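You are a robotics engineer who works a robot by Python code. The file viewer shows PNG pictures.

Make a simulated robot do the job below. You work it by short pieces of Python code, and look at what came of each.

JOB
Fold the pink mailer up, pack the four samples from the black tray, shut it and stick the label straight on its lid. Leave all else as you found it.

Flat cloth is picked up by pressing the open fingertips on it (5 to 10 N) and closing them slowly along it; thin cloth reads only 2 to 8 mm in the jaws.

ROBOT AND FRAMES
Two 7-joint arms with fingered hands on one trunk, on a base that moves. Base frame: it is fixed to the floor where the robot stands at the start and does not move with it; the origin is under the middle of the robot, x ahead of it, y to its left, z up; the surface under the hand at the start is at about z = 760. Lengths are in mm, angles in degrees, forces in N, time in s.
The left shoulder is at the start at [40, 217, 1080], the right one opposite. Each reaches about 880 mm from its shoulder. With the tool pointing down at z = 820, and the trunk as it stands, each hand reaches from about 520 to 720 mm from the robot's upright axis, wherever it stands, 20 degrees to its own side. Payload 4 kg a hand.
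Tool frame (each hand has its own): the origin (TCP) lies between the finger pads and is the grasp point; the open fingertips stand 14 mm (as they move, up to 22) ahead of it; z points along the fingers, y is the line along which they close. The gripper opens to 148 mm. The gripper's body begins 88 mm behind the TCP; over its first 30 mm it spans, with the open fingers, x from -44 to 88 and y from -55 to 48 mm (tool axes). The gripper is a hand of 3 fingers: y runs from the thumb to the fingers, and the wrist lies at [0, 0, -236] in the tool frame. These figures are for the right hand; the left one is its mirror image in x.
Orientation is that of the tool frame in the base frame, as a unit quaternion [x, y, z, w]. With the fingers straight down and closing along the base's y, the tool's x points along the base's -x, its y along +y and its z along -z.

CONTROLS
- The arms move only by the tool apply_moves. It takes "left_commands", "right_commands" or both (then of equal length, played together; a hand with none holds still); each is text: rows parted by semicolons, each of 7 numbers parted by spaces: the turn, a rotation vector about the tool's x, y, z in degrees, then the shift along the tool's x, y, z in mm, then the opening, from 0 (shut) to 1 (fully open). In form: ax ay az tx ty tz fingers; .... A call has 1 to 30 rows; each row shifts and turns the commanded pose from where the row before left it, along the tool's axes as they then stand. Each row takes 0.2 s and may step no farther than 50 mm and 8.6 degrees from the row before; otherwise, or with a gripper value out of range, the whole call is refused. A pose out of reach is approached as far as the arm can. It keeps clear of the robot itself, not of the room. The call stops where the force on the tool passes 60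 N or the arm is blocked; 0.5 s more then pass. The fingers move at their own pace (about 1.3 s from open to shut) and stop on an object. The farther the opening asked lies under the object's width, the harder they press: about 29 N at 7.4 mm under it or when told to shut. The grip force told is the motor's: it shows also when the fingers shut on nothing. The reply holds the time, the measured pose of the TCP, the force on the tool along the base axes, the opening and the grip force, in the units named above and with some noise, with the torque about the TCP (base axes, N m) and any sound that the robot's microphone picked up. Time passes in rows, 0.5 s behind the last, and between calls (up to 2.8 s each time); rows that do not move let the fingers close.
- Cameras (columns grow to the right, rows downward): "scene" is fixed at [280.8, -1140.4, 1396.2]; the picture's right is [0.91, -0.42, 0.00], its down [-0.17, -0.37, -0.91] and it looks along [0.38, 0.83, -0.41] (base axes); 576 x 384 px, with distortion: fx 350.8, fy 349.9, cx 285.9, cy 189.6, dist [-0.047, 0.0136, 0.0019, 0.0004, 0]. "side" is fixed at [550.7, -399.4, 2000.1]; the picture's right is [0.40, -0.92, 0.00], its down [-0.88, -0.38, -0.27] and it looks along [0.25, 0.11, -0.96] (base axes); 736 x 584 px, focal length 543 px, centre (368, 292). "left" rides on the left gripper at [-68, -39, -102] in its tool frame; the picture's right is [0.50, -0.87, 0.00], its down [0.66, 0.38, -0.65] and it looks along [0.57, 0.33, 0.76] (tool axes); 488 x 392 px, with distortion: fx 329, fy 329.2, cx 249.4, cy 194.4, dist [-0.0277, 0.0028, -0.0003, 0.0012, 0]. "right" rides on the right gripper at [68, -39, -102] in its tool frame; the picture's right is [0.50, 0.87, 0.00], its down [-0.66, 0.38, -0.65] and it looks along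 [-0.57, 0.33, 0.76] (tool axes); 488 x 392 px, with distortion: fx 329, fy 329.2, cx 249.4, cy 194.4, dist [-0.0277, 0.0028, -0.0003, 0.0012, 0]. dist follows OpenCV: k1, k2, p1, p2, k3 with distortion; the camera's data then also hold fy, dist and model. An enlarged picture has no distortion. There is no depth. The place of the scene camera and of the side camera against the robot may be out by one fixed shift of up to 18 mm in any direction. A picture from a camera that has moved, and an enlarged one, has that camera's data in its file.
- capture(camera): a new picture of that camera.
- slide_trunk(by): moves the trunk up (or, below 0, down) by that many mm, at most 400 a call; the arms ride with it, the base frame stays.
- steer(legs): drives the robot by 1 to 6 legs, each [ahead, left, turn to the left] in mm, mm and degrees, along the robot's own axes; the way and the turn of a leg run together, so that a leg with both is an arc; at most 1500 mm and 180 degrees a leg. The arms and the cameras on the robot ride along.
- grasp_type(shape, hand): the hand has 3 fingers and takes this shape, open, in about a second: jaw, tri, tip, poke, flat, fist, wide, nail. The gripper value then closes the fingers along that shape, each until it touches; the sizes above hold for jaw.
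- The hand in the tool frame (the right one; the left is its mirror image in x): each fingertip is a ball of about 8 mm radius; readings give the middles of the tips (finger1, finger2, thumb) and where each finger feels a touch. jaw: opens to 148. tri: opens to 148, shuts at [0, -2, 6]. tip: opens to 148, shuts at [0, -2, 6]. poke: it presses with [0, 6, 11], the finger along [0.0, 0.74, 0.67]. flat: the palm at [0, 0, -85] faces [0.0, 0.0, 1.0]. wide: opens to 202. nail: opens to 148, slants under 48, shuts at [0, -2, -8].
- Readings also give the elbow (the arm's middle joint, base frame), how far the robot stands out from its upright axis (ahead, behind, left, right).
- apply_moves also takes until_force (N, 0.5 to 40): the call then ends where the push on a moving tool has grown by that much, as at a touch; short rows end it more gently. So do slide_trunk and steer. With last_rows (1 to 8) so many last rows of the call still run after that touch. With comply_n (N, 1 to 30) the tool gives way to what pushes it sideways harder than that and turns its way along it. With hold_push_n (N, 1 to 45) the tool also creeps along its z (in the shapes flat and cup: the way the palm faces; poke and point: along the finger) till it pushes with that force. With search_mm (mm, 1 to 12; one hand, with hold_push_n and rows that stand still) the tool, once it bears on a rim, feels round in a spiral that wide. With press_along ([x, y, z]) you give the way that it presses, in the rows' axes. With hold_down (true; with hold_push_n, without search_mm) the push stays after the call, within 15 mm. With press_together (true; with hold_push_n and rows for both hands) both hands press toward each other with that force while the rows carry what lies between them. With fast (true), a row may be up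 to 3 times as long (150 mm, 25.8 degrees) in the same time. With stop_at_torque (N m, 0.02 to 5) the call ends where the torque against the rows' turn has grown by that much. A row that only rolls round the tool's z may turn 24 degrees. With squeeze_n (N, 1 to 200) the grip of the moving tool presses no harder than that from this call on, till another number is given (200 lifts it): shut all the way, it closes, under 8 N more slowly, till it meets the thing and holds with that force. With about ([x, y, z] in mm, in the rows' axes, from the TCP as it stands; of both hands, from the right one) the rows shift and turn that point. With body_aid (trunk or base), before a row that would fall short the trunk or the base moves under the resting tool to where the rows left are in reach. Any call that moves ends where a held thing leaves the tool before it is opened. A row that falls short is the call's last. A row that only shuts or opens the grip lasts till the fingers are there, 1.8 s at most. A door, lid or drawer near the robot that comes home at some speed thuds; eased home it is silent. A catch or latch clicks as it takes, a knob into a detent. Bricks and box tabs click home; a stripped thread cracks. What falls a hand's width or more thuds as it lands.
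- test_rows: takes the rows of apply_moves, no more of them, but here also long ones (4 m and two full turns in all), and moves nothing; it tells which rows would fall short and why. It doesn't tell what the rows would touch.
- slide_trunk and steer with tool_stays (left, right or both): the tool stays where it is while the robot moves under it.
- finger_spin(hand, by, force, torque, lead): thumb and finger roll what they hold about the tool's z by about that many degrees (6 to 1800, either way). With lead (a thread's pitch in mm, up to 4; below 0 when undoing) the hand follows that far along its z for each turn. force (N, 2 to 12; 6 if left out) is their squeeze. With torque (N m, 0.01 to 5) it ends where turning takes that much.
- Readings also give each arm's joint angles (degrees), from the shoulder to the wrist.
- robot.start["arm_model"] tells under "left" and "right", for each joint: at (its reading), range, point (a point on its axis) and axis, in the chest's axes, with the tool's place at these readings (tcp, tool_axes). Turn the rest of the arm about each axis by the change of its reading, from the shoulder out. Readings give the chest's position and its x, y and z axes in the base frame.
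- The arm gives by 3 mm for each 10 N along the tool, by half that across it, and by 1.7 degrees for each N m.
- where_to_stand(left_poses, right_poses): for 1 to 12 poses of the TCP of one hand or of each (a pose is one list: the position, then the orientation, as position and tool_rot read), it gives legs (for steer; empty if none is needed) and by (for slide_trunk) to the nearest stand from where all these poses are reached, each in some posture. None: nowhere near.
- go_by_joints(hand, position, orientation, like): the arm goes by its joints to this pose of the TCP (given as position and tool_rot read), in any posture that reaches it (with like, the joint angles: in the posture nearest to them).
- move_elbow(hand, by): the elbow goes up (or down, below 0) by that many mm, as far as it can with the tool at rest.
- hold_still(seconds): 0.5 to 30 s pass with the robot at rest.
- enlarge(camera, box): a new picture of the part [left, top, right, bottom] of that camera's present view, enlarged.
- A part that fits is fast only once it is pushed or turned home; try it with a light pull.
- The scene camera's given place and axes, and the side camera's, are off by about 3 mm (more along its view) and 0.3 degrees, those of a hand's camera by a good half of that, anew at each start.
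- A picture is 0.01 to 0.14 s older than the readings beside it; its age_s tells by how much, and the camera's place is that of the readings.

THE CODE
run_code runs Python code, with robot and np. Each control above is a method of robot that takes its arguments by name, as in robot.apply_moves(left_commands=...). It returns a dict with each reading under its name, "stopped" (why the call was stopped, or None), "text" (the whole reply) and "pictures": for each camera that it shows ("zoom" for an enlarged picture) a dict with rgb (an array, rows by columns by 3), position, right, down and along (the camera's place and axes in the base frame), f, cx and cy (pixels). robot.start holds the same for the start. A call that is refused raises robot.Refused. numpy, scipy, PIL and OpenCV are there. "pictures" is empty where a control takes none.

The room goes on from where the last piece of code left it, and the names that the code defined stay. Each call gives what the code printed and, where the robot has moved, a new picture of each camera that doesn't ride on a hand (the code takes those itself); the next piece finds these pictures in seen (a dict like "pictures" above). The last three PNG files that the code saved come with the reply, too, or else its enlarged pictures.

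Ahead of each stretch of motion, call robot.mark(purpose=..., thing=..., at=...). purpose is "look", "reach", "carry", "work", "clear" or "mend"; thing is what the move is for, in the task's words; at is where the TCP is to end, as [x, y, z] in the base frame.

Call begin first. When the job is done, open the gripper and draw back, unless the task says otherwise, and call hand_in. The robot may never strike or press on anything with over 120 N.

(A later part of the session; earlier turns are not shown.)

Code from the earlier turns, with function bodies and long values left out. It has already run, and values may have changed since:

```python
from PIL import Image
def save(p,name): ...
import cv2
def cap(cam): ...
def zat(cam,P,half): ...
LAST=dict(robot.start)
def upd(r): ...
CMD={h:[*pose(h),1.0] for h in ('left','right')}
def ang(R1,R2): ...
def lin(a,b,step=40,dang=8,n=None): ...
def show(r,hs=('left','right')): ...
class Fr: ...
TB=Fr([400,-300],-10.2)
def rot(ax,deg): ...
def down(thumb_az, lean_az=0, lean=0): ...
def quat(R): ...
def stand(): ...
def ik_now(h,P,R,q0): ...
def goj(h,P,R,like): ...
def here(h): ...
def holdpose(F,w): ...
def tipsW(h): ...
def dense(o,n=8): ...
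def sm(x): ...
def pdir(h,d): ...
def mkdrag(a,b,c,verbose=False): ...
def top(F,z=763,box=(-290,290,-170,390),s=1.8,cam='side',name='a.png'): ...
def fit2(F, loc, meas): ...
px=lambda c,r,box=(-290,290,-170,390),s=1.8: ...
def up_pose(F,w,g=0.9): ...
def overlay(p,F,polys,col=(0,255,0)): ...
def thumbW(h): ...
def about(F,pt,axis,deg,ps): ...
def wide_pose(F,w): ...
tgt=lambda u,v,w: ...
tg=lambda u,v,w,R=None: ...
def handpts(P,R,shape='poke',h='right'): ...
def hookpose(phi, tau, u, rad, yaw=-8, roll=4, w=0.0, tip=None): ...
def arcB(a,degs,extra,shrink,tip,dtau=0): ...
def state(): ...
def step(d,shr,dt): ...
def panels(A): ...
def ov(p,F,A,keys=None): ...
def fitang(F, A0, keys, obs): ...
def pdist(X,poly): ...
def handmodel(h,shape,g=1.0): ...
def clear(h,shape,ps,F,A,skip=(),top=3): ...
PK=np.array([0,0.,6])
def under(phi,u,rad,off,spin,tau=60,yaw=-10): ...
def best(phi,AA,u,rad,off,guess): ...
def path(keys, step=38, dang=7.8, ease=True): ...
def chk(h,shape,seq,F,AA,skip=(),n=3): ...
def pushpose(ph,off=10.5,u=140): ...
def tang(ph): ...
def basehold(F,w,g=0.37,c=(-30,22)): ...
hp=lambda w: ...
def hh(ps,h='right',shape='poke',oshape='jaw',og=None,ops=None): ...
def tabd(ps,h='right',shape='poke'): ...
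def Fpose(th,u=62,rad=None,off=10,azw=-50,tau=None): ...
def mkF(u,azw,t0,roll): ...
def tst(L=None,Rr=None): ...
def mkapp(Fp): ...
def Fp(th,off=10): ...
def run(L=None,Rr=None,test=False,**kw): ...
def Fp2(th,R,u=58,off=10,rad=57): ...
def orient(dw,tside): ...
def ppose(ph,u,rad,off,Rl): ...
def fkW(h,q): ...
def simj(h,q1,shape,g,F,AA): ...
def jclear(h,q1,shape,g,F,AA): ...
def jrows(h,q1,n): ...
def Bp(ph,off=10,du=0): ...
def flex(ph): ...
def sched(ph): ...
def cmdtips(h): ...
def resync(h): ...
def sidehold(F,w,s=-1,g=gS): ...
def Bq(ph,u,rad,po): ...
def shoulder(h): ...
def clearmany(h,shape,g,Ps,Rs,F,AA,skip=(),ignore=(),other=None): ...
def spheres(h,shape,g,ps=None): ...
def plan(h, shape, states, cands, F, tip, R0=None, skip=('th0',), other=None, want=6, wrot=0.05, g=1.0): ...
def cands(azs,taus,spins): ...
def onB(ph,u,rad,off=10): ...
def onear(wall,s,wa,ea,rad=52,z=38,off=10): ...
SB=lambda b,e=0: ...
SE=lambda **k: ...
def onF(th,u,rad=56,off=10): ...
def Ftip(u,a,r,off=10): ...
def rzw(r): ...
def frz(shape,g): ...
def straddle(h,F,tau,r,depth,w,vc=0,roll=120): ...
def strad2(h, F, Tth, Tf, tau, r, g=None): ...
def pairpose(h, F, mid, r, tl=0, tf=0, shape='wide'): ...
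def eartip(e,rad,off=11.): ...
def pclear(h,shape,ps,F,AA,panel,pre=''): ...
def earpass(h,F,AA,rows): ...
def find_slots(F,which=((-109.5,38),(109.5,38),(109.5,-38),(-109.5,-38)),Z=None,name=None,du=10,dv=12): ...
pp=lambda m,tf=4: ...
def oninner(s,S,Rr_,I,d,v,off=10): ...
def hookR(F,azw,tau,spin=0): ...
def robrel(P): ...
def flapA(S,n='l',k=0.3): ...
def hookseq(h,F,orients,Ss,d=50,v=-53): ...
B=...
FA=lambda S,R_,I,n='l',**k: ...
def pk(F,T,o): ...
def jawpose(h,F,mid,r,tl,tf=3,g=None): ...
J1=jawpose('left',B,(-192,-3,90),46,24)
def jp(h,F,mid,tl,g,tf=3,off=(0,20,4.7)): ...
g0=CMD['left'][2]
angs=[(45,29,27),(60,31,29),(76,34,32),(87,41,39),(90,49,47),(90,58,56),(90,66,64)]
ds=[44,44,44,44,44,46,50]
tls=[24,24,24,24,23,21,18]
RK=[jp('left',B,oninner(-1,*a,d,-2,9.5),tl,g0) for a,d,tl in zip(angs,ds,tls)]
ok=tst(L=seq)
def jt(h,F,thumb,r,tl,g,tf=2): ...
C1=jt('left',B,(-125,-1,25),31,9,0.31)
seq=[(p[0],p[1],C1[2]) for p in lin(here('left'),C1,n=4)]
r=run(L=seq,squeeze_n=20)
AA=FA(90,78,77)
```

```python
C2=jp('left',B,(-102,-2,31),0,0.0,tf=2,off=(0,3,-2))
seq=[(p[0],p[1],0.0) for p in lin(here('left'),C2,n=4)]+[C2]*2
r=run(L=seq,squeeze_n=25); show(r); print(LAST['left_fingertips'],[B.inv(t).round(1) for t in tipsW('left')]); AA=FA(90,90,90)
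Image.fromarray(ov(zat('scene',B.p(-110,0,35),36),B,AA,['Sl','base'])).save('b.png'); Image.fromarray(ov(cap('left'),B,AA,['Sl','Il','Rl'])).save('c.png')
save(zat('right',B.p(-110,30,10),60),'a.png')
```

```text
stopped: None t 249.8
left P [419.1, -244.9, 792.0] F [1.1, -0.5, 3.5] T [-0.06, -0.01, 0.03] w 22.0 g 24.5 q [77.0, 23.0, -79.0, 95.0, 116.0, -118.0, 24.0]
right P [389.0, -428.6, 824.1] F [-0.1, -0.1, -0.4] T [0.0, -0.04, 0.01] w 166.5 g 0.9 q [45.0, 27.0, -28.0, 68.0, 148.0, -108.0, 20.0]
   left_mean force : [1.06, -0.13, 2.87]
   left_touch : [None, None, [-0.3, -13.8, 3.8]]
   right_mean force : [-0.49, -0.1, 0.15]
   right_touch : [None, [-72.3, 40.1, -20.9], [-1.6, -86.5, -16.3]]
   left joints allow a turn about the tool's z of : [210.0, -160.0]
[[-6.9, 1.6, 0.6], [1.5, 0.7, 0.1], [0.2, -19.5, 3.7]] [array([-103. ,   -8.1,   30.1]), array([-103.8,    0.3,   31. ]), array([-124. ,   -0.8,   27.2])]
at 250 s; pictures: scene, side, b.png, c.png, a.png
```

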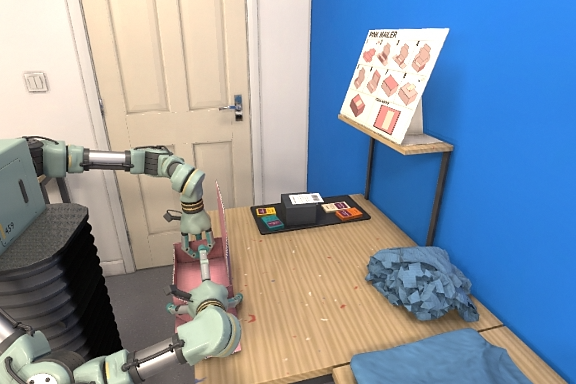

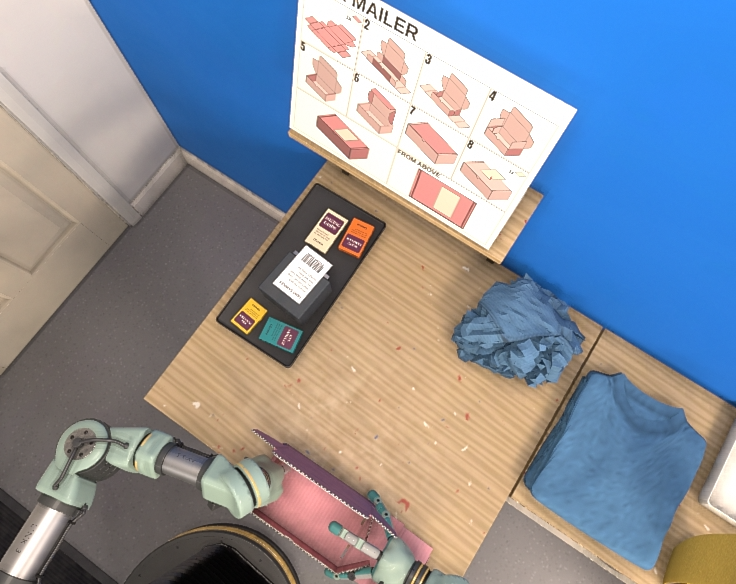

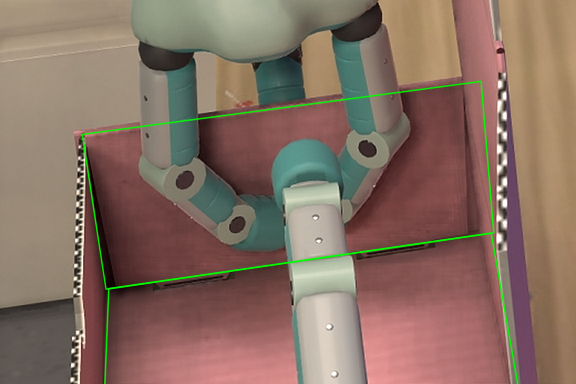

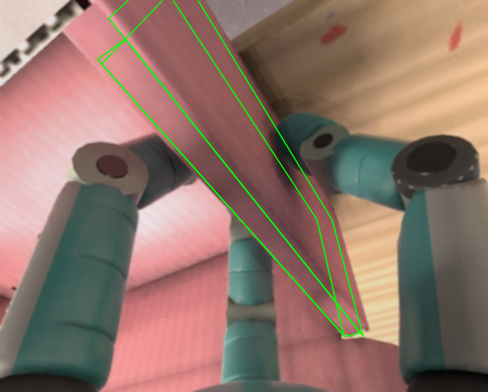

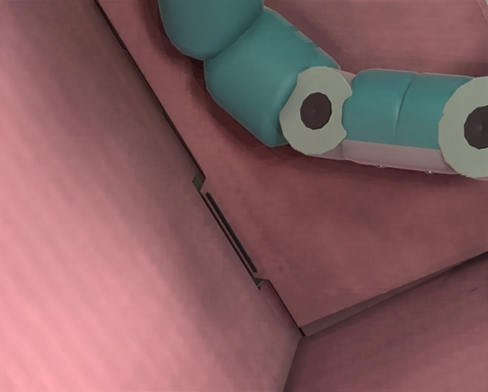

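```python
l0=here('left'); l1=(l0[0]+[0,0,-9],l0[1],0.0)
r=run(L=lin(l0,l1,n=4)+[l1]*2); show(r); print(LAST['left_fingertips'],[B.inv(t).round(1) for t in tipsW('left')])
print([l for l in r['text'].split('\n') if 'sound' in l or 'click' in l or 'hear' in l])
save(zat('scene',B.p(-110,0,35),30),'b.png'); save(cap('left'),'c.png'); save(zat('right',B.p(-110,30,10),45),'a.png')
```

```text
stopped: None t 251.1
left P [418.1, -244.6, 789.6] F [-3.0, 3.9, 18.2] T [0.13, -0.04, 0.13] w 22.2 g 25.0 q [76.0, 23.0, -79.0, 94.0, 115.0, -118.0, 23.0]
right P [387.3, -428.2, 824.8] F [-0.6, -0.7, 0.9] T [-0.02, -0.05, 0.0] w 166.2 g 0.6 q [45.0, 27.0, -28.0, 67.0, 148.0, -108.0, 20.0]
   left_mean force : [-2.31, 3.87, 17.13]
   left_touch : [None, None, [-0.2, -14.2, 3.9]]
   right_mean force : [0.27, -1.37, 0.15]
   right_touch : [None, [-72.4, 39.7, -21.9], [-2.0, -86.1, -14.7]]
   left joints allow a turn about the tool's z of : [210.0, -160.0]
[[-8.2, 0.3, 1.0], [1.5, 0.7, 0.1], [0.2, -19.5, 3.7]] [array([-104.4,  -10.4,   27.3]), array([-104. ,   -0.8,   28.6]), array([-124.2,   -1.9,   24.9])]
[]
at 251 s; pictures: scene, side, b.png, c.png, a.png
```

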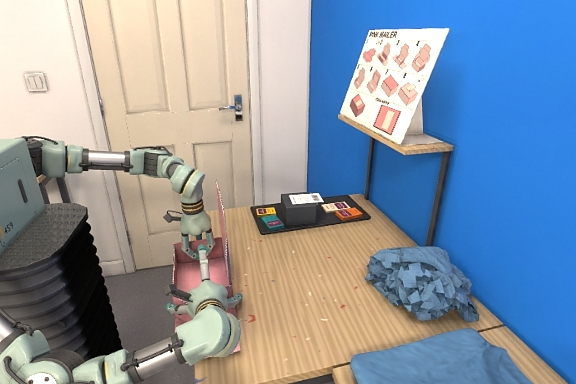

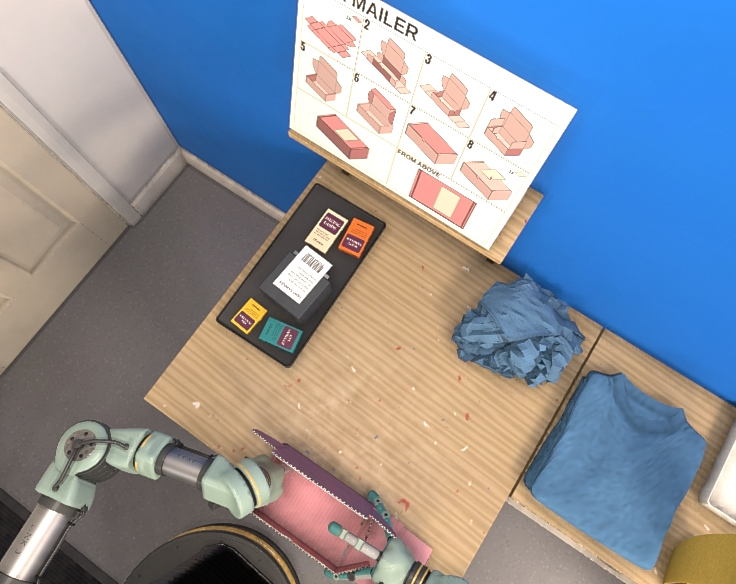

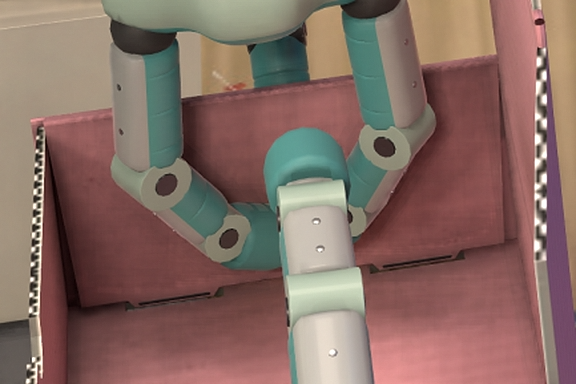

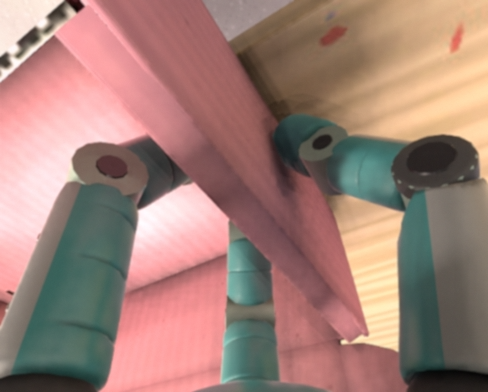

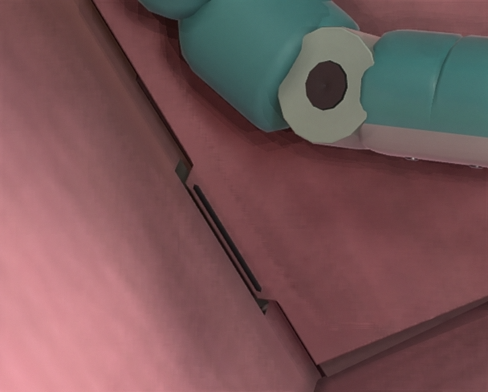

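```python
def big(p,k=2): return cv2.resize(p['rgb'],None,fx=k,fy=k,interpolation=cv2.INTER_CUBIC)
a=zat('right',B.p(-108,45,3),22); b=zat('scene',B.p(-108,-45,3),14); c=zat('side',B.p(-110,-55,50),22); d=zat('left',B.p(-112,68,66),40); e=zat('scene',B.p(-112,-66,66),14)
Image.fromarray(big(a)).save('a.png'); Image.fromarray(np.vstack([b['rgb'],e['rgb']])).save('b.png'); Image.fromarray(big(d)).save('c.png')
```

```text
at 251 s; pictures: a.png, b.png, c.png
```

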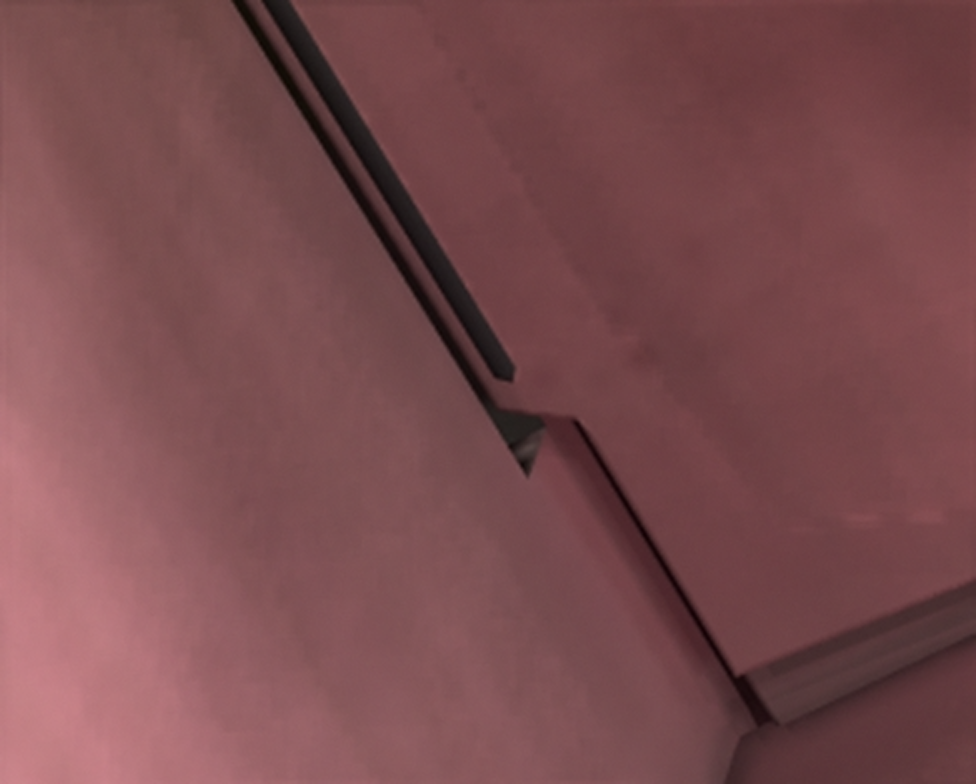

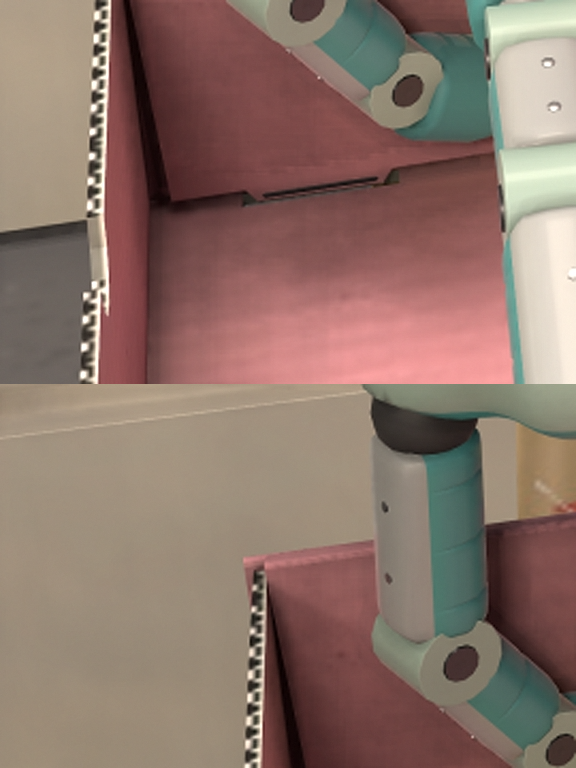

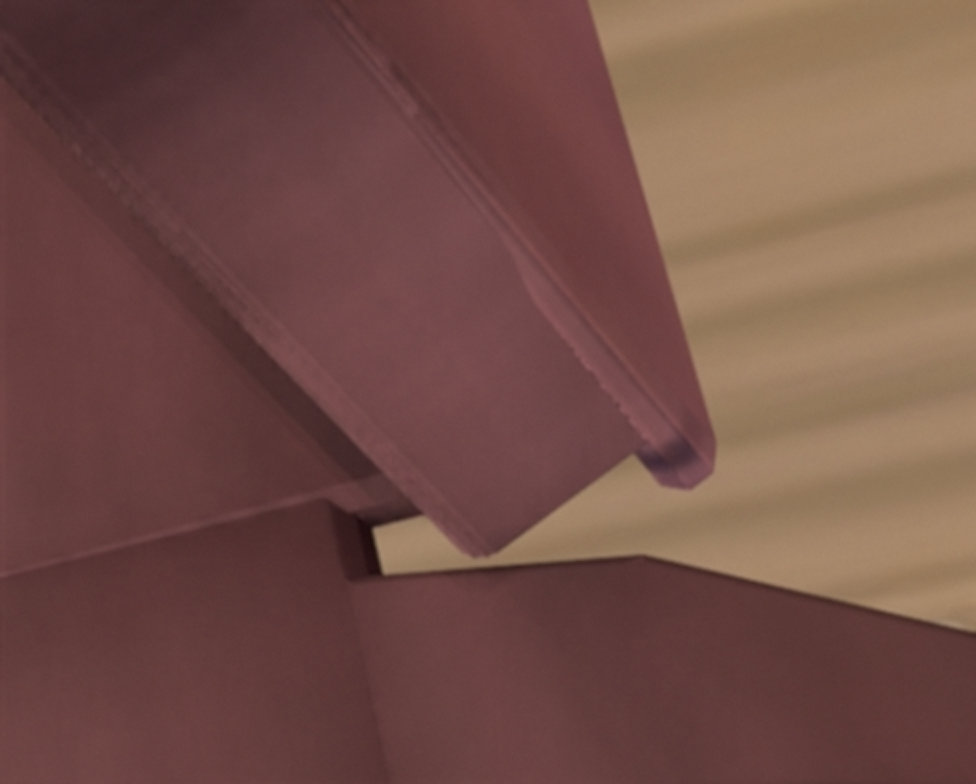

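```python
def turn_about(ps,c,Rw): return (c+Rw@(ps[0]-c),Rw@ps[1],ps[2])
l0=here('left'); c=B.p(-113.5,-2,21)
seq=[turn_about(l0,c,rot(B.d([0,1,0]),a)) for a in (4,8,12,16,20)]
print(clear('left','jaw',(seq[-1][0]+[0,0,6],seq[-1][1],0.1),B,FA(90,90,90),skip=('f10','f20','th0'),top=4)); ok=tst(L=seq); print(ok)
if ok=='OK':
    r=run(L=seq+[seq[-1]]*2); show(r); print(LAST['left_fingertips'],[B.inv(t).round(1) for t in tipsW('left')])
    a=zat('right',B.p(-108,40,3),30); b=zat('scene',B.p(-108,-20,20),26); Image.fromarray(big(a)).save('a.png'); save(b,'b.png')
```

```text
[(-0.4, 'th1.0', 'Sl'), (2.6, 'th1.0', 'EFl'), (3.8, 'th1.5', 'Sl'), (4.0, 'th1.0', 'EBl')]
OK
stopped: None t 252.7
left P [417.9, -247.3, 785.0] F [-1.2, -3.1, 12.3] T [-0.14, 0.04, 0.06] w 21.7 g 24.6 q [85.0, 11.0, -94.0, 84.0, 125.0, -128.0, 33.0]
right P [387.5, -428.5, 824.6] F [-0.7, -0.8, -0.6] T [-0.02, -0.07, -0.03] w 166.2 g 0.6 q [45.0, 27.0, -28.0, 68.0, 148.0, -108.0, 20.0]
   left_mean force : [-1.25, -2.3, 14.64]
   left_touch : [None, None, [0.4, -16.2, 3.0]]
   right_mean force : [-0.54, 0.18, 0.2]
   right_touch : [None, [-72.8, 40.1, -21.0], [-2.0, -85.9, -14.9]]
   left joints allow a turn about the tool's z of : [220.0, -170.0]
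[[-8.5, 2.7, 1.5], [1.5, 0.7, 0.1], [-0.2, -19.8, 5.5]] [array([-100. ,  -10.4,   21.4]), array([-101.3,   -0.5,   23.7]), array([-122.5,   -2. ,   25.4])]
at 253 s; pictures: scene, side, a.png, b.png
```

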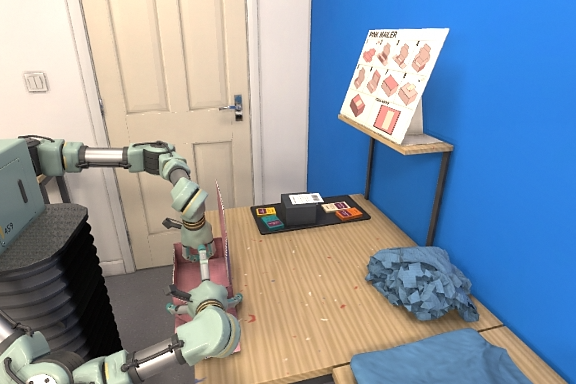

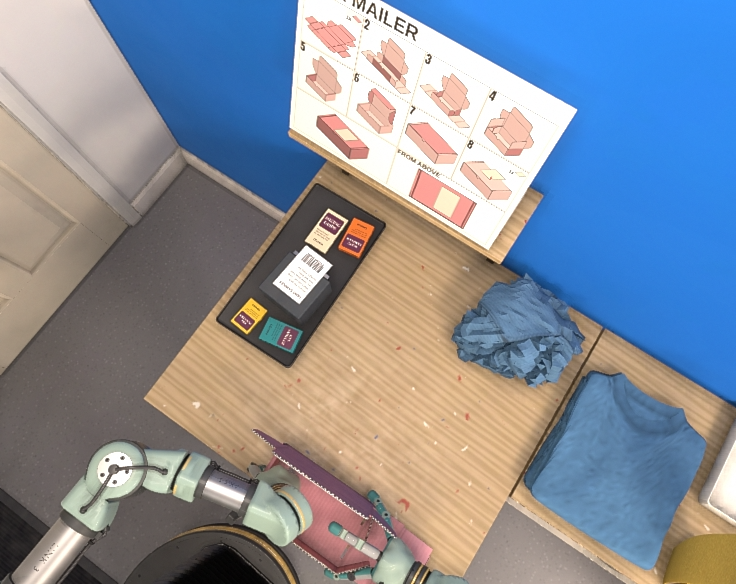

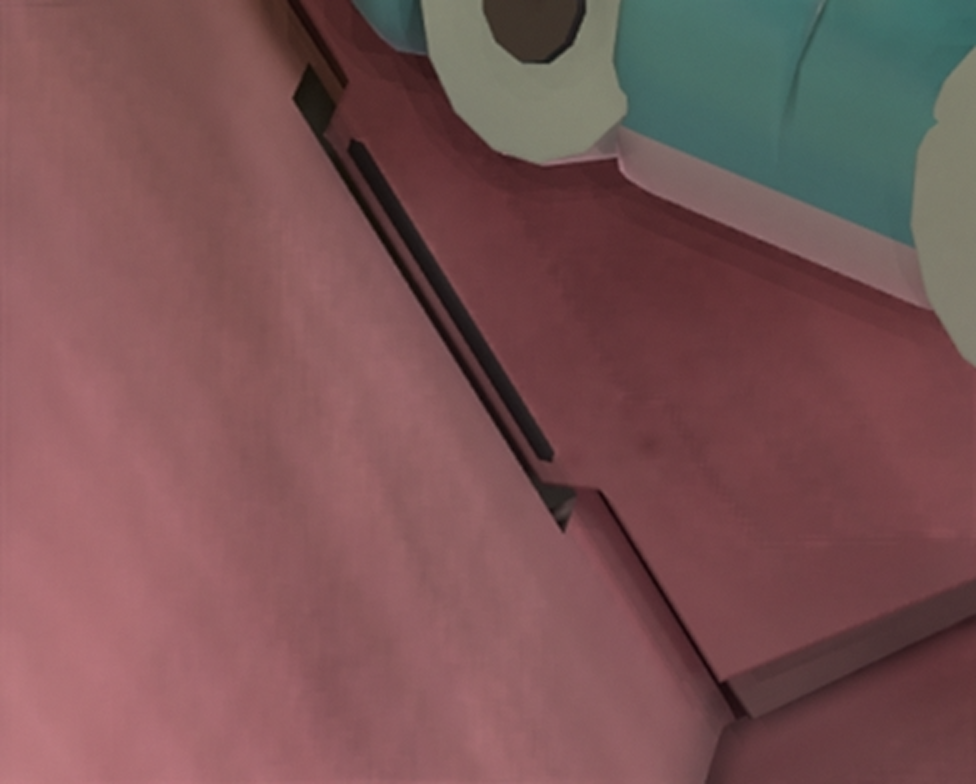

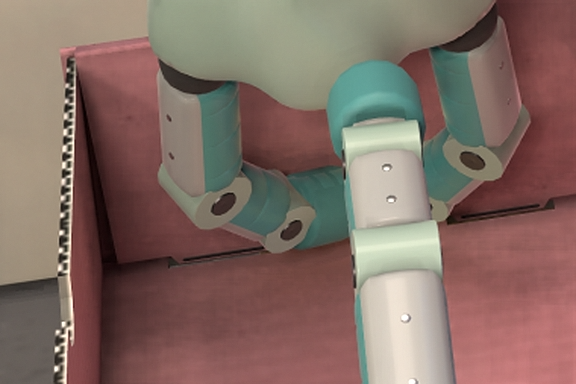

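```python
l0=here('left'); l1=turn_about(l0,c,rot(B.d([0,1,0]),-8)); l1=(l1[0]+[0,0,-9],l1[1],0.0)
r=run(L=lin(l0,l1,n=4)+[l1]*2,squeeze_n=15); show(r); print(LAST['left_fingertips'],[B.inv(t).round(1) for t in tipsW('left')])
a=zat('right',B.p(-108,40,3),30); b=zat('scene',B.p(-108,-20,20),26); Image.fromarray(big(a)).save('a.png'); save(b,'b.png')
```

```text
stopped: None t 254.0
left P [418.5, -244.7, 776.7] F [-0.8, 0.3, 13.3] T [0.05, 0.02, 0.02] w 21.2 g 15.5 q [81.0, 16.0, -89.0, 88.0, 119.0, -123.0, 29.0]
right P [387.6, -428.4, 824.8] F [-0.1, -0.2, 0.1] T [0.01, -0.05, -0.06] w 166.2 g 0.5 q [45.0, 27.0, -28.0, 68.0, 148.0, -108.0, 20.0]
   left_mean force : [-0.79, -1.72, 13.36]
   left_touch : [None, None, [-1.1, -14.0, 2.8]]
   right_mean force : [-0.42, -0.81, -0.3]
   right_touch : [None, [-72.5, 40.1, -20.3], [-1.7, -85.9, -14.9]]
   left joints allow a turn about the tool's z of : [220.0, -180.0]
[[-8.1, 2.4, 1.8], [2.2, 2.6, 1.0], [-0.6, -19.5, 3.3]] [array([-102.8,   -9.9,   13.1]), array([-102.3,    0.4,   14.3]), array([-124.4,   -2.2,   16.5])]
at 254 s; pictures: scene, side, a.png, b.png
```

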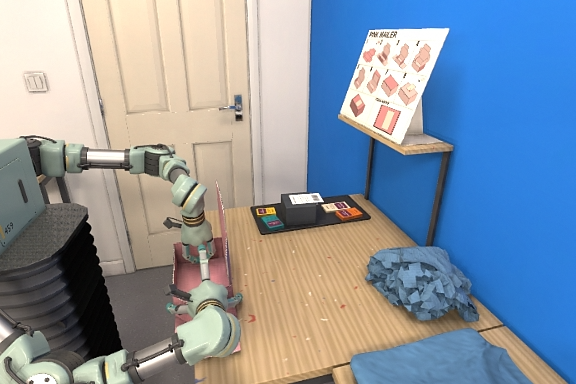

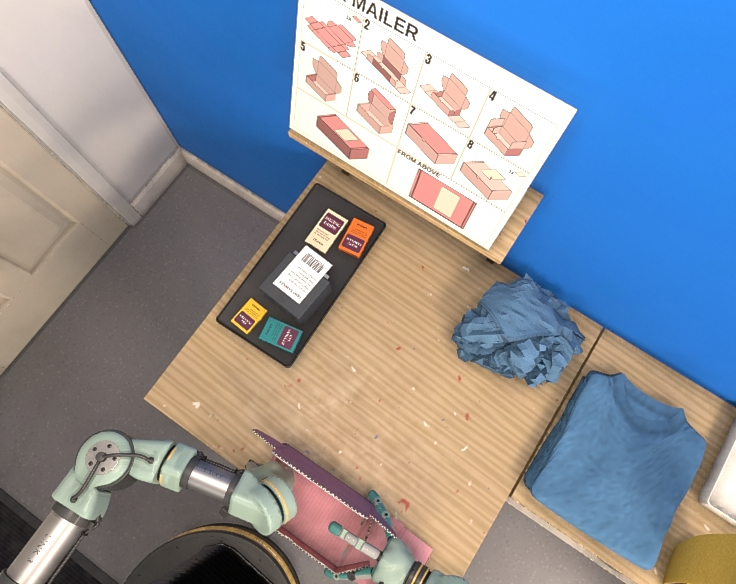

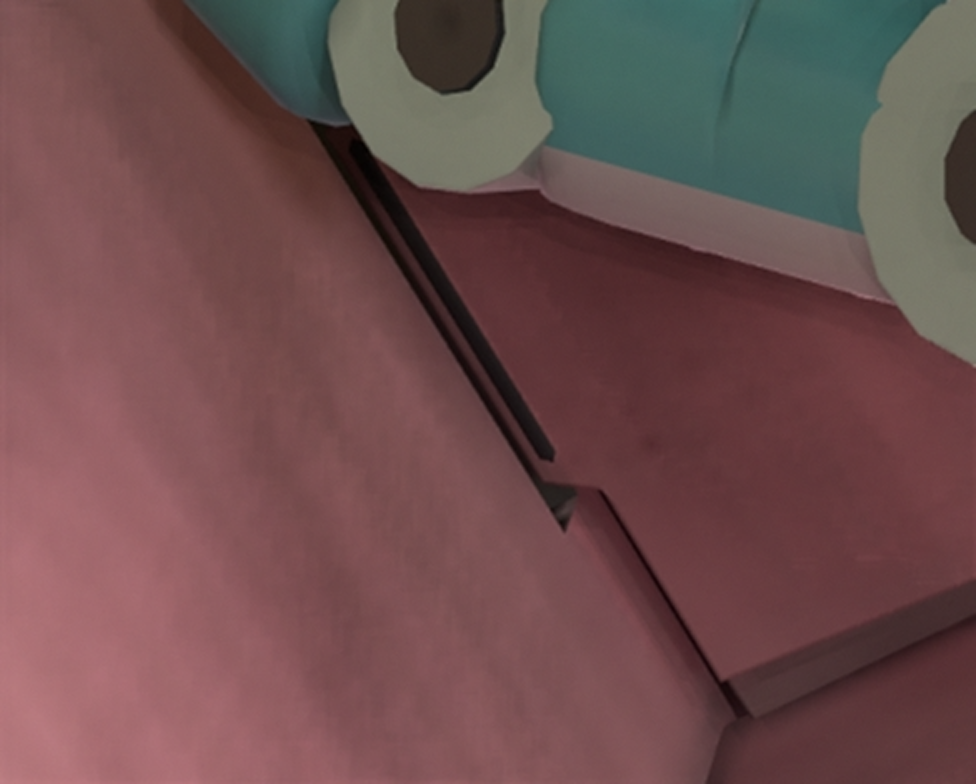

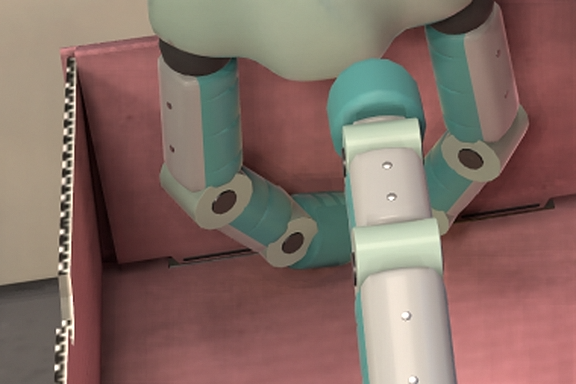

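```python
A={'B':90,'L':-2,'F':90,'Wr':6,'EBr':76,'EFr':45,'EBl':90,'EFl':90,'Sl':90,'Rl':65,'Il':115}
Rw=rot('w',-7); cw=B.p(100,0,0); B2=Fr(cw+Rw@(B.O-cw),B.a-7)
l0=here('left'); l1=turn_about(l0,B.p(-113.5,-2,11),rot(B.d([0,1,0]),-16)); l1=(l1[0]+[0,0,4],l1[1],0.0)
l2=turn_about(l1,cw,Rw); r0=here('right'); r2=turn_about(r0,cw,Rw)
oth=spheres('left','jaw',0.08,l2)
print('left TCP',B2.inv(l2[0]).round(1),'table edge at press point',TB.inv(B2.p(-110,-60,0)).round())
q0=np.array(LAST['right_joint angles'])
for azw in (270,285,300):
  for tau in (35,42,50):
    for spin in (0,):
        R=B2.R(down(azw+180,azw,tau)@rot([0,0,1],spin)); P=B2.p(-110.5,-59,83)-R@np.array(PK)
        X=spheres('right','poke',1,(P,R)); d=(np.linalg.norm(X[:,None,:3]-oth[None,:,:3],axis=2)-X[:,None,3]-oth[None,:,3]); i,j=np.unravel_index(d.argmin(),d.shape)
        q,e=ik_now('right',P,R,np.array([60,30,-60,110,100,-90,150.]))
        print(azw,tau,round(d.min(),1),handmodel('right','poke')[1][i],handmodel('left','jaw',0.08)[1][j],clear('right','poke',(P,R,1),B2,A,skip=('th0',),top=1),robrel(P-236*R[:,2]),np.round(q),round(float(e),1),round(ang(R,r2[1])))
```

```text
left TCP [-105.2   -1.9   15.6] table edge at press point [-69. -24.   0.]
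270 35 -6.5 th1.5 palm [(20.7, 'th1.0', 'Il')] [ 355.   94. 1042.] [  47.  -21.    6.  123.  -52. -147.  170.] 527.9 178
270 42 -1.9 th1.5 palm [(20.4, 'th1.0', 'Il')] [ 332.   95. 1024.] [  37.  -21.   -4.  119.  -45. -140.  170.] 492.0 177
270 50 1.7 th1.0 palm [(19.7, 'th1.0', 'Il')] [ 308.   96. 1000.] [  15.  -21.  -20.  119.  -33. -115.  170.] 367.2 172
285 35 -6.5 th1.5 palm [(20.7, 'th1.0', 'Il')] [ 358.   57. 1042.] [  40.  -21.   -1.  124.  -34. -149.  170.] 483.6 171
285 42 -2.0 th1.5 palm [(19.8, 'f11.0', 'F')] [ 335.   52. 1024.] [  29.  -21.   -9.  125.  -20. -140.  170.] 412.3 167
285 50 1.7 th1.0 palm [(16.0, 'f11.0', 'F')] [ 313.   47. 1000.] [  13.  -21.  -18.  127.   -7. -120.  170.] 295.1 162
300 35 -6.7 th1.5 palm [(20.4, 'f11.0', 'F')] [ 370.   23. 1042.] [  39.  -21.   -0.  130.  -16. -157.  170.] 459.5 161
300 42 -2.4 th1.5 palm [(15.9, 'f11.0', 'F')] [ 350.   13. 1024.] [  32.  -21.   -3.  132.   -2. -153.  170.] 407.6 157
300 50 1.4 th1.0 palm [(10.7, 'f11.0', 'F')] [ 329.    2. 1000.] [  19.  -21.   -8.  131.   17. -137.  170.] 287.0 153
at 254 s; pictures: none, as the robot has not moved
```

```python
def ikm(h,P,R,n=14,seed=0):
    rng=np.random.default_rng(seed); out=[]
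    for i in range(n):
        q0=np.array([rng.uniform(20,90),rng.uniform(10,60),rng.uniform(-90,-20),rng.uniform(60,130),rng.uniform(20,150),rng.uniform(-140,-40),rng.uniform(-160,160)])
        q,e=ik_now(h,P,R,q0)
        if e<2: out.append(np.round(q).astype(int).tolist())
    return out
for azw,tau,spin in ((275,42,0),(290,42,0),(290,42,40),(290,42,-40),(310,45,0),(310,45,40),(310,45,-40)):
    R=B2.R(down(azw+180,azw,tau)@rot([0,0,1],spin)); P=B2.p(-110.5,-59,83)-R@np.array(PK); print(azw,tau,spin,(B2.M.T@-R[:,1]).round(2),ikm('right',P,R,8)[:3])
```

```text
275 42 0 [-0.06  0.74  0.67] [[76, 0, -86, 113, 162, 140, 44], [33, -20, -45, 113, 50, -162, -76], [78, 0, -88, 113, 90, -137, -28]]
290 42 0 [-0.25  0.7   0.67] [[32, -17, -41, 118, 53, -152, -96], [41, -8, -50, 118, 70, -156, -75], [82, 7, -91, 118, 78, -115, -50]]
290 42 40 [0.41 0.75 0.51] [[105, 2, -115, 118, 73, -87, -2], [28, -21, -37, 118, 44, -148, -67], [32, -17, -41, 118, 53, -152, -56]]
290 42 -40 [-0.8   0.32  0.51] [[46, -4, -55, 118, 74, -153, -109], [51, -1, -60, 118, 76, -149, -104], [71, 6, -80, 118, 79, -128, -94]]
310 45 0 [-0.45  0.54  0.71] [[42, 2, -48, 122, 67, -129, -106], [43, 3, -49, 122, 67, -128, -105], [88, 16, -100, 122, 62, -83, -76]]
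310 45 40 [0.14 0.83 0.54] [[28, -16, -30, 122, 58, -140, -87], [36, -4, -41, 122, 65, -134, -73], [76, 16, -86, 122, 65, -95, -43]]
310 45 -40 [-0.84  0.    0.54] [[58, 12, -67, 122, 68, -112, -134], [49, 7, -55, 122, 68, -122, -140], [65, 15, -74, 122, 67, -105, -130]]
at 254 s; pictures: none, as the robot has not moved
```

```python
l1=turn_about(l0,B.p(-113.5,-2,11),rot(B.d([0,1,0]),-16)@rot(B.d([1,0,0]),-2)); l1=(l1[0]+[0,0,4],l1[1],0.0)
sl=lin(l0,l1,n=2)+[turn_about(l1,cw,rot('w',-a)) for a in (1.5,3.5,5.5,7)]
sr=[r0]*2+[turn_about(r0,cw,rot('w',-a)) for a in (1.5,3.5,5.5,7)]
ok=tst(L=sl,Rr=sr); print(ok)
if ok=='OK':
    robot.mark(purpose='carry',thing='pink mailer',at=sl[-1][0].round().tolist())
    r=run(L=sl,Rr=sr,squeeze_n=12); show(r)
    Z=top(B2,box=(-200,300,-150,130),s=2,name='a.png'); print([B2.inv(t).round(1) for t in tipsW('left')])
    a=zat('right',B2.p(-108,40,3),30); save(a,'b.png')
```

```text
OK
stopped: None t 255.8
left P [441.8, -250.1, 779.3] F [-1.9, 2.7, 4.8] T [0.1, -0.02, 0.02] w 20.1 g 12.0 q [73.0, 22.0, -73.0, 86.0, 114.0, -117.0, 7.0]
right P [390.5, -429.6, 825.1] F [-0.8, -1.6, -0.2] T [-0.05, 0.02, 0.08] w 166.2 g 0.8 q [40.0, 29.0, -25.0, 76.0, 140.0, -99.0, 21.0]
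   left_touch : [None, None, [-0.3, -13.7, 3.9]]
   right_touch : [None, [-72.1, 39.3, -21.1], [-2.1, -85.6, -15.1]]
   left joints allow a turn about the tool's z of : [190.0, -200.0]
   right joints allow a turn about the tool's z of : [170.0, -230.0]
[array([-102.4,  -11.5,   15.3]), array([-101.9,    0. ,   16.5]), array([-121.8,   -2. ,   14. ])]
at 256 s; pictures: scene, side, a.png, b.png
```

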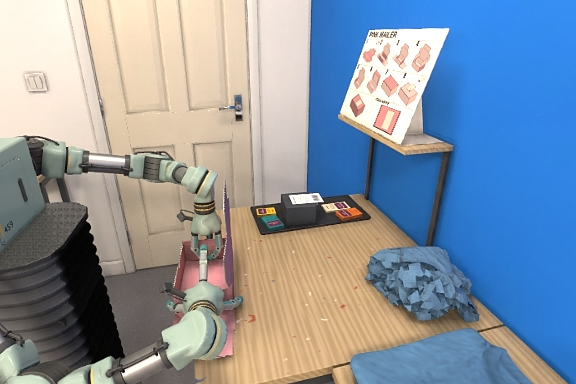

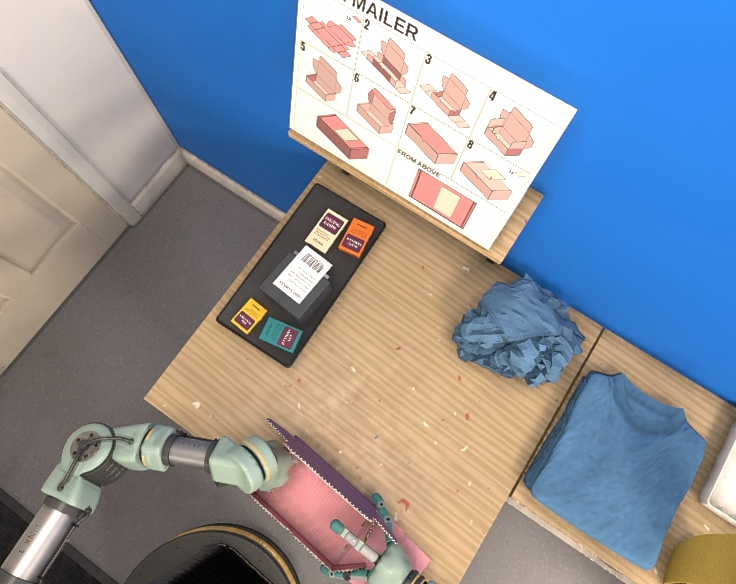

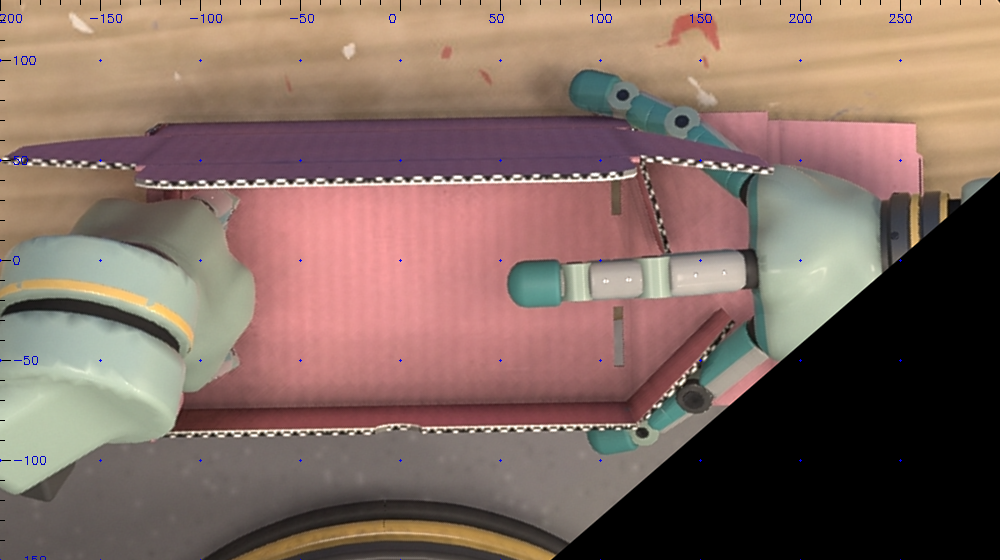

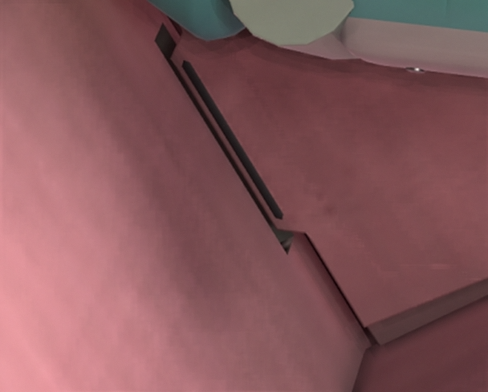

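```python
B=Fr(B2.p(-0.8,-1.6,0),B2.a+0.9)
r0=here('right'); ra=(r0[0]+B.d([4,0,2]),r0[1],1.0); rb=(r0[0]+B.d([55,0,16]),r0[1],1.0)
Rp=B.R(down(300+180,300,44)@rot([0,0,1],20)); Pp=B.p(-110.5,-59,83)-Rp@np.array(PK)
rc=(r0[0]+B.d([100,-22,48]),lin(r0,(Pp,Rp,1),n=8)[0][1],1.0)
seq=[(r0[0],r0[1],1.0),ra]+path([ra,rb,rc],28); chk('right','wide',seq[3:],B,SE(EFr=30)); ok=tst(Rr=seq); print(ok,[B.inv(t).round() for t in spheres('right','wide',1,rc)[[0,7,14],:3]],B.inv(rc[0]).round())
if ok=='OK':
    robot.mark(purpose='clear',thing='front and back walls of the pink mailer',at=rc[0].round().tolist())
    r=run(Rr=seq,squeeze_n=200); show(r)
    Z=top(B,box=(-200,300,-150,130),s=2,name='a.png')
    Image.fromarray(ov(zat('scene',B.p(0,0,50),75),B,SE(EFr=30,F=86,B=86))).save('b.png')
```

```text
clearance [(13.2, 'f20.0', 'table', 0), (13.4, 'f20.0', 'Ir', 2), (14.4, 'f20.0', 'Sr', 1)]
OK [array([ 185., -130.,   97.]), array([183.,  18., 214.]), array([215.,  44.,  30.])] [183. -22. 112.]
stopped: None t 258.9
left P [442.3, -250.5, 779.2] F [-1.3, 1.2, 5.4] T [0.07, -0.07, -0.03] w 20.1 g 12.1 q [73.0, 22.0, -73.0, 86.0, 114.0, -116.0, 7.0]
right P [341.2, -519.7, 873.3] F [0.4, 0.4, -0.5] T [0.0, -0.01, -0.01] w 201.7 g 0.0 q [32.0, 44.0, -19.0, 85.0, 151.0, -89.0, 35.0]
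   left_touch : [None, None, [0.6, -12.5, 3.6]]
   right joints allow a turn about the tool's z of : [150.0, -260.0]
at 259 s; pictures: scene, side, a.png, b.png
```

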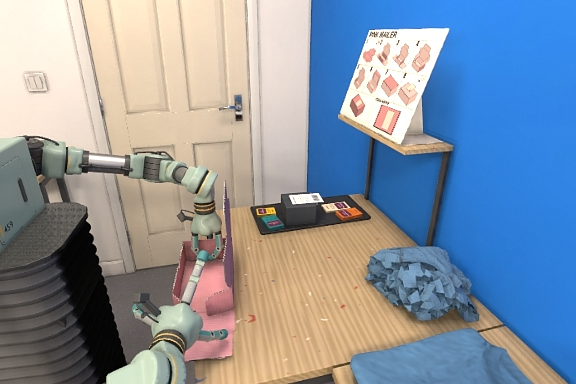

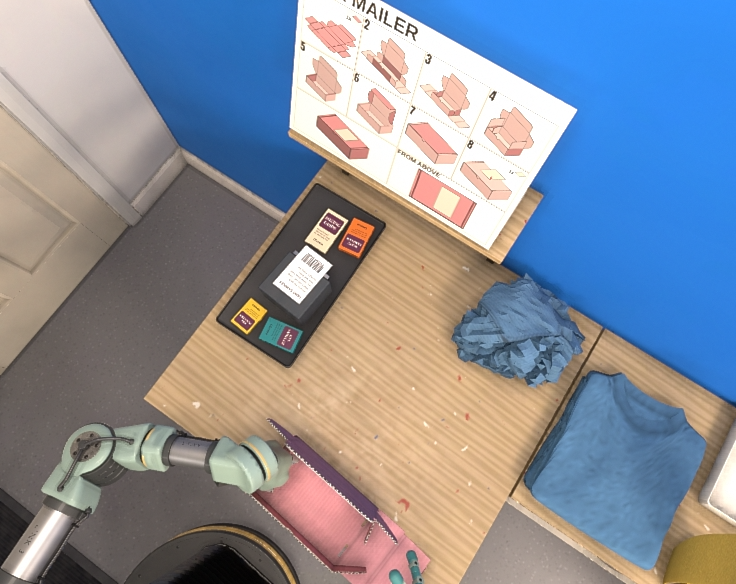

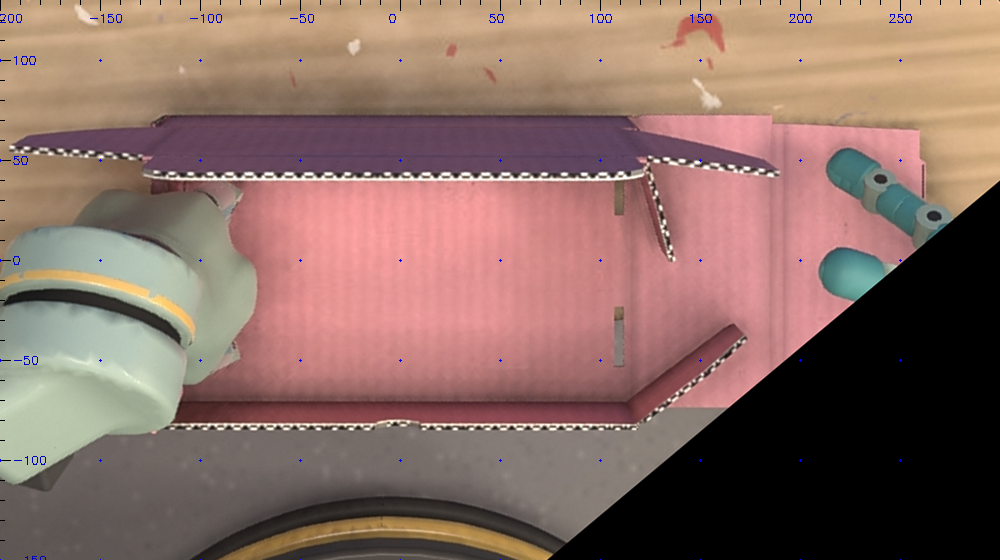

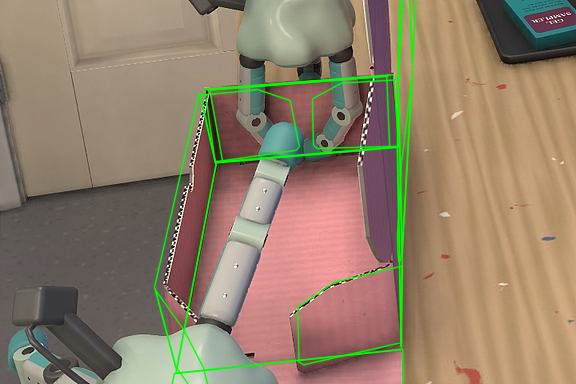

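```python
A={'B':91,'L':-2,'F':92,'Wr':6,'EBr':77,'EFr':36,'EBl':90,'EFl':90,'Sl':90,'Rl':65,'Il':115}
r=upd(robot.grasp_type(shape='poke',hand='right')); CMD['right'][2]=1.0
Rp=B.R(down(300+180,300,44)@rot([0,0,1],20)); r0=here('right')
def tipose(F,T,R): return (F.p(T)-R@np.array(PK),R,1.0)
Rs=[p[1] for p in lin(r0,(r0[0],Rp,1),n=10)]
keys=[r0,tipose(B,(90,-62,128),Rs[3]),tipose(B,(-20,-80,125),Rs[7]),tipose(B,(-85,-76,104),Rp),tipose(B,(-110,-61,92),Rp)]
seq=path(keys,38,8.2); oth=spheres('left','jaw',0.08)
def dother(h,shape,ps,oth):
    X=spheres(h,shape,ps[2],ps); return round(float((np.linalg.norm(X[:,None,:3]-oth[None,:,:3],axis=2)-X[:,None,3]-oth[None,:,3]).min()),1)
print([dother('right','poke',p,oth) for p in seq]); chk('right','poke',seq,B,A); ok=tst(Rr=seq); print(ok,len(seq))
if ok=='OK':
    robot.mark(purpose='reach',thing='top of the left side wall of the pink mailer',at=keys[-1][0].round().tolist())
    r=run(Rr=seq); show(r); print([B.inv(t).round(1) for t in tipsW('right')])
    Image.fromarray(ov(cap('right'),B,A,['Sl','Rl','Il','F'])).save('a.png'); Image.fromarray(ov(cap('left'),B,A,['Sl','Rl','Il','F'])).save('b.png'); Image.fromarray(ov(zat('scene',B.p(-110,-40,70),40),B,A,['Sl','Rl','F'])).save('c.png')
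```

```text
[221.2, 210.8, 200.2, 189.4, 178.4, 167.2, 155.7, 143.9, 131.8, 119.4, 106.9, 94.5, 82.4, 70.8, 60.3, 51.3, 43.3, 32.4, 16.4, 4.0]
clearance [(9.0, 'th0.0', 'Il', 19), (19.7, 'th0.0', 'Rl', 18), (22.5, 'f21.0', 'F', 6)]
right hand would fall short: row 12, 13, 14, 15, 16, 17, 18, 19, 20 (row 12: the arm would meet the robot's body; short by 11.0 mm and 6.0 degrees; an 20
at 260 s; pictures: scene, side
```

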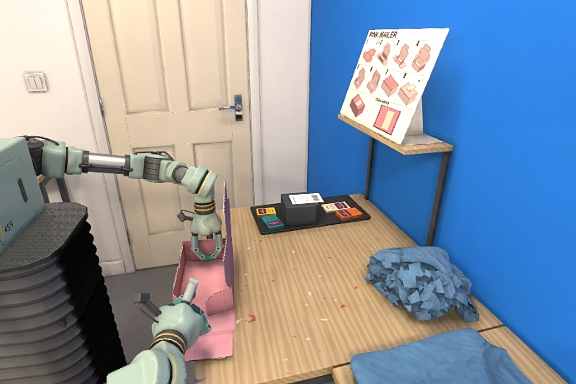

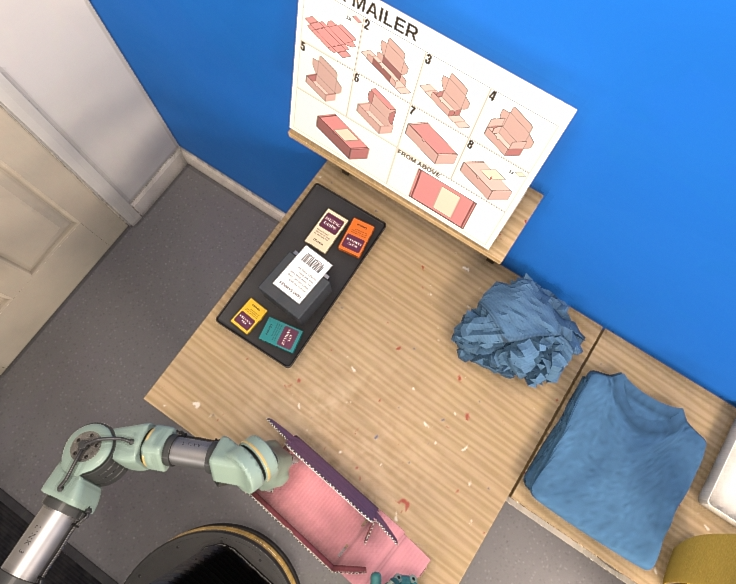

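```python
def ttxt(L=None,Rr=None):
    import io,contextlib
    f=io.StringIO()
    with contextlib.redirect_stdout(f): ok=run(L=L,Rr=Rr,test=True)
    return 'OK' if ok else f.getvalue().strip()
print(ttxt(Rr=seq))
res={}
for azw,tau,spin in ((300,36,20),(315,42,20),(330,42,30),(330,42,0),(345,42,0),(330,35,0),(315,35,0),(0,42,0),(345,42,-40),(330,42,-40),(330,42,-90),(330,30,-120)):
    Rp=B.R(down(azw+180,azw,tau)@rot([0,0,1],spin)); Rs=[p[1] for p in lin(r0,(r0[0],Rp,1),n=10)]
    keys=[r0,tipose(B,(90,-55,130),Rs[3]),tipose(B,(-10,-62,125),Rs[7]),tipose(B,(-80,-68,102),Rp),tipose(B,(-110,-61,90),Rp)]
    s_=path(keys,38,8.2); res[azw,tau,spin]=s_; print(azw,tau,spin,len(s_),dother('right','poke',tipose(B,(-110,-60,83),Rp),oth),ttxt(Rr=s_)[:130])
```

```text
right hand would fall short: row 12, 13, 14, 15, 16, 17, 18, 19, 20 (row 12: the arm would meet the robot's body; short by 11.0 mm and 6.0 degrees; another posture of the arm reaches the last pose; with body_aid the robot looks for a place from which the rows are in reach)
300 36 20 21 0.3 right hand would fall short: row 12, 13, 14, 15, 16, 17, 18, 19, 20, 21 (row 12: the arm would meet the robot's body; short by 10.
315 42 20 19 1.9 right hand would fall short: row 11, 12, 13, 14, 15, 16, 17, 18, 19 (row 11: the arm would meet the robot's body; short by 7.0 mm 
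330 42 30 19 -1.3 right hand would fall short: row 11, 12, 13, 14, 15, 16, 17, 18 (row 11: joint 7 at its end (1 is at the shoulder); short by 11.0 
330 42 0 16 3.0 right hand would fall short: row 10, 11, 12, 13, 14, 15 (row 10: joint 7 at its end (1 is at the shoulder); short by 6.0 mm and 2.
345 42 0 15 1.5 right hand would fall short: row 11, 12, 13, 14, 15 (row 11: joint 7 at its end (1 is at the shoulder); short by 17.0 mm and 7.0 d
330 35 0 16 0.0 right hand would fall short: row 10, 11, 12, 13, 14, 15, 16 (row 10: joint 7 at its end (1 is at the shoulder); short by 14.0 mm a
315 35 0 18 0.5 right hand would fall short: row 10, 11, 12, 13, 14, 15, 16, 17 (row 10: joint 7 at its end (1 is at the shoulder); short by 4.0 m
0 42 0 14 -9.3 OK
345 42 -40 11 -23.4 right hand would fall short: row 11 (row 11: the arm would meet the other arm; short by 8.0 mm and 0.0 degrees; the last pose is i
330 42 -40 12 -16.2 right hand would fall short: row 9, 10, 11 (row 9: joint 7 at its end (1 is at the shoulder); short by 4.0 mm and 1.0 degrees; ano
330 42 -90 9 -16.0 OK
330 30 -120 9 -4.3 OK
at 260 s; pictures: scene, side
```

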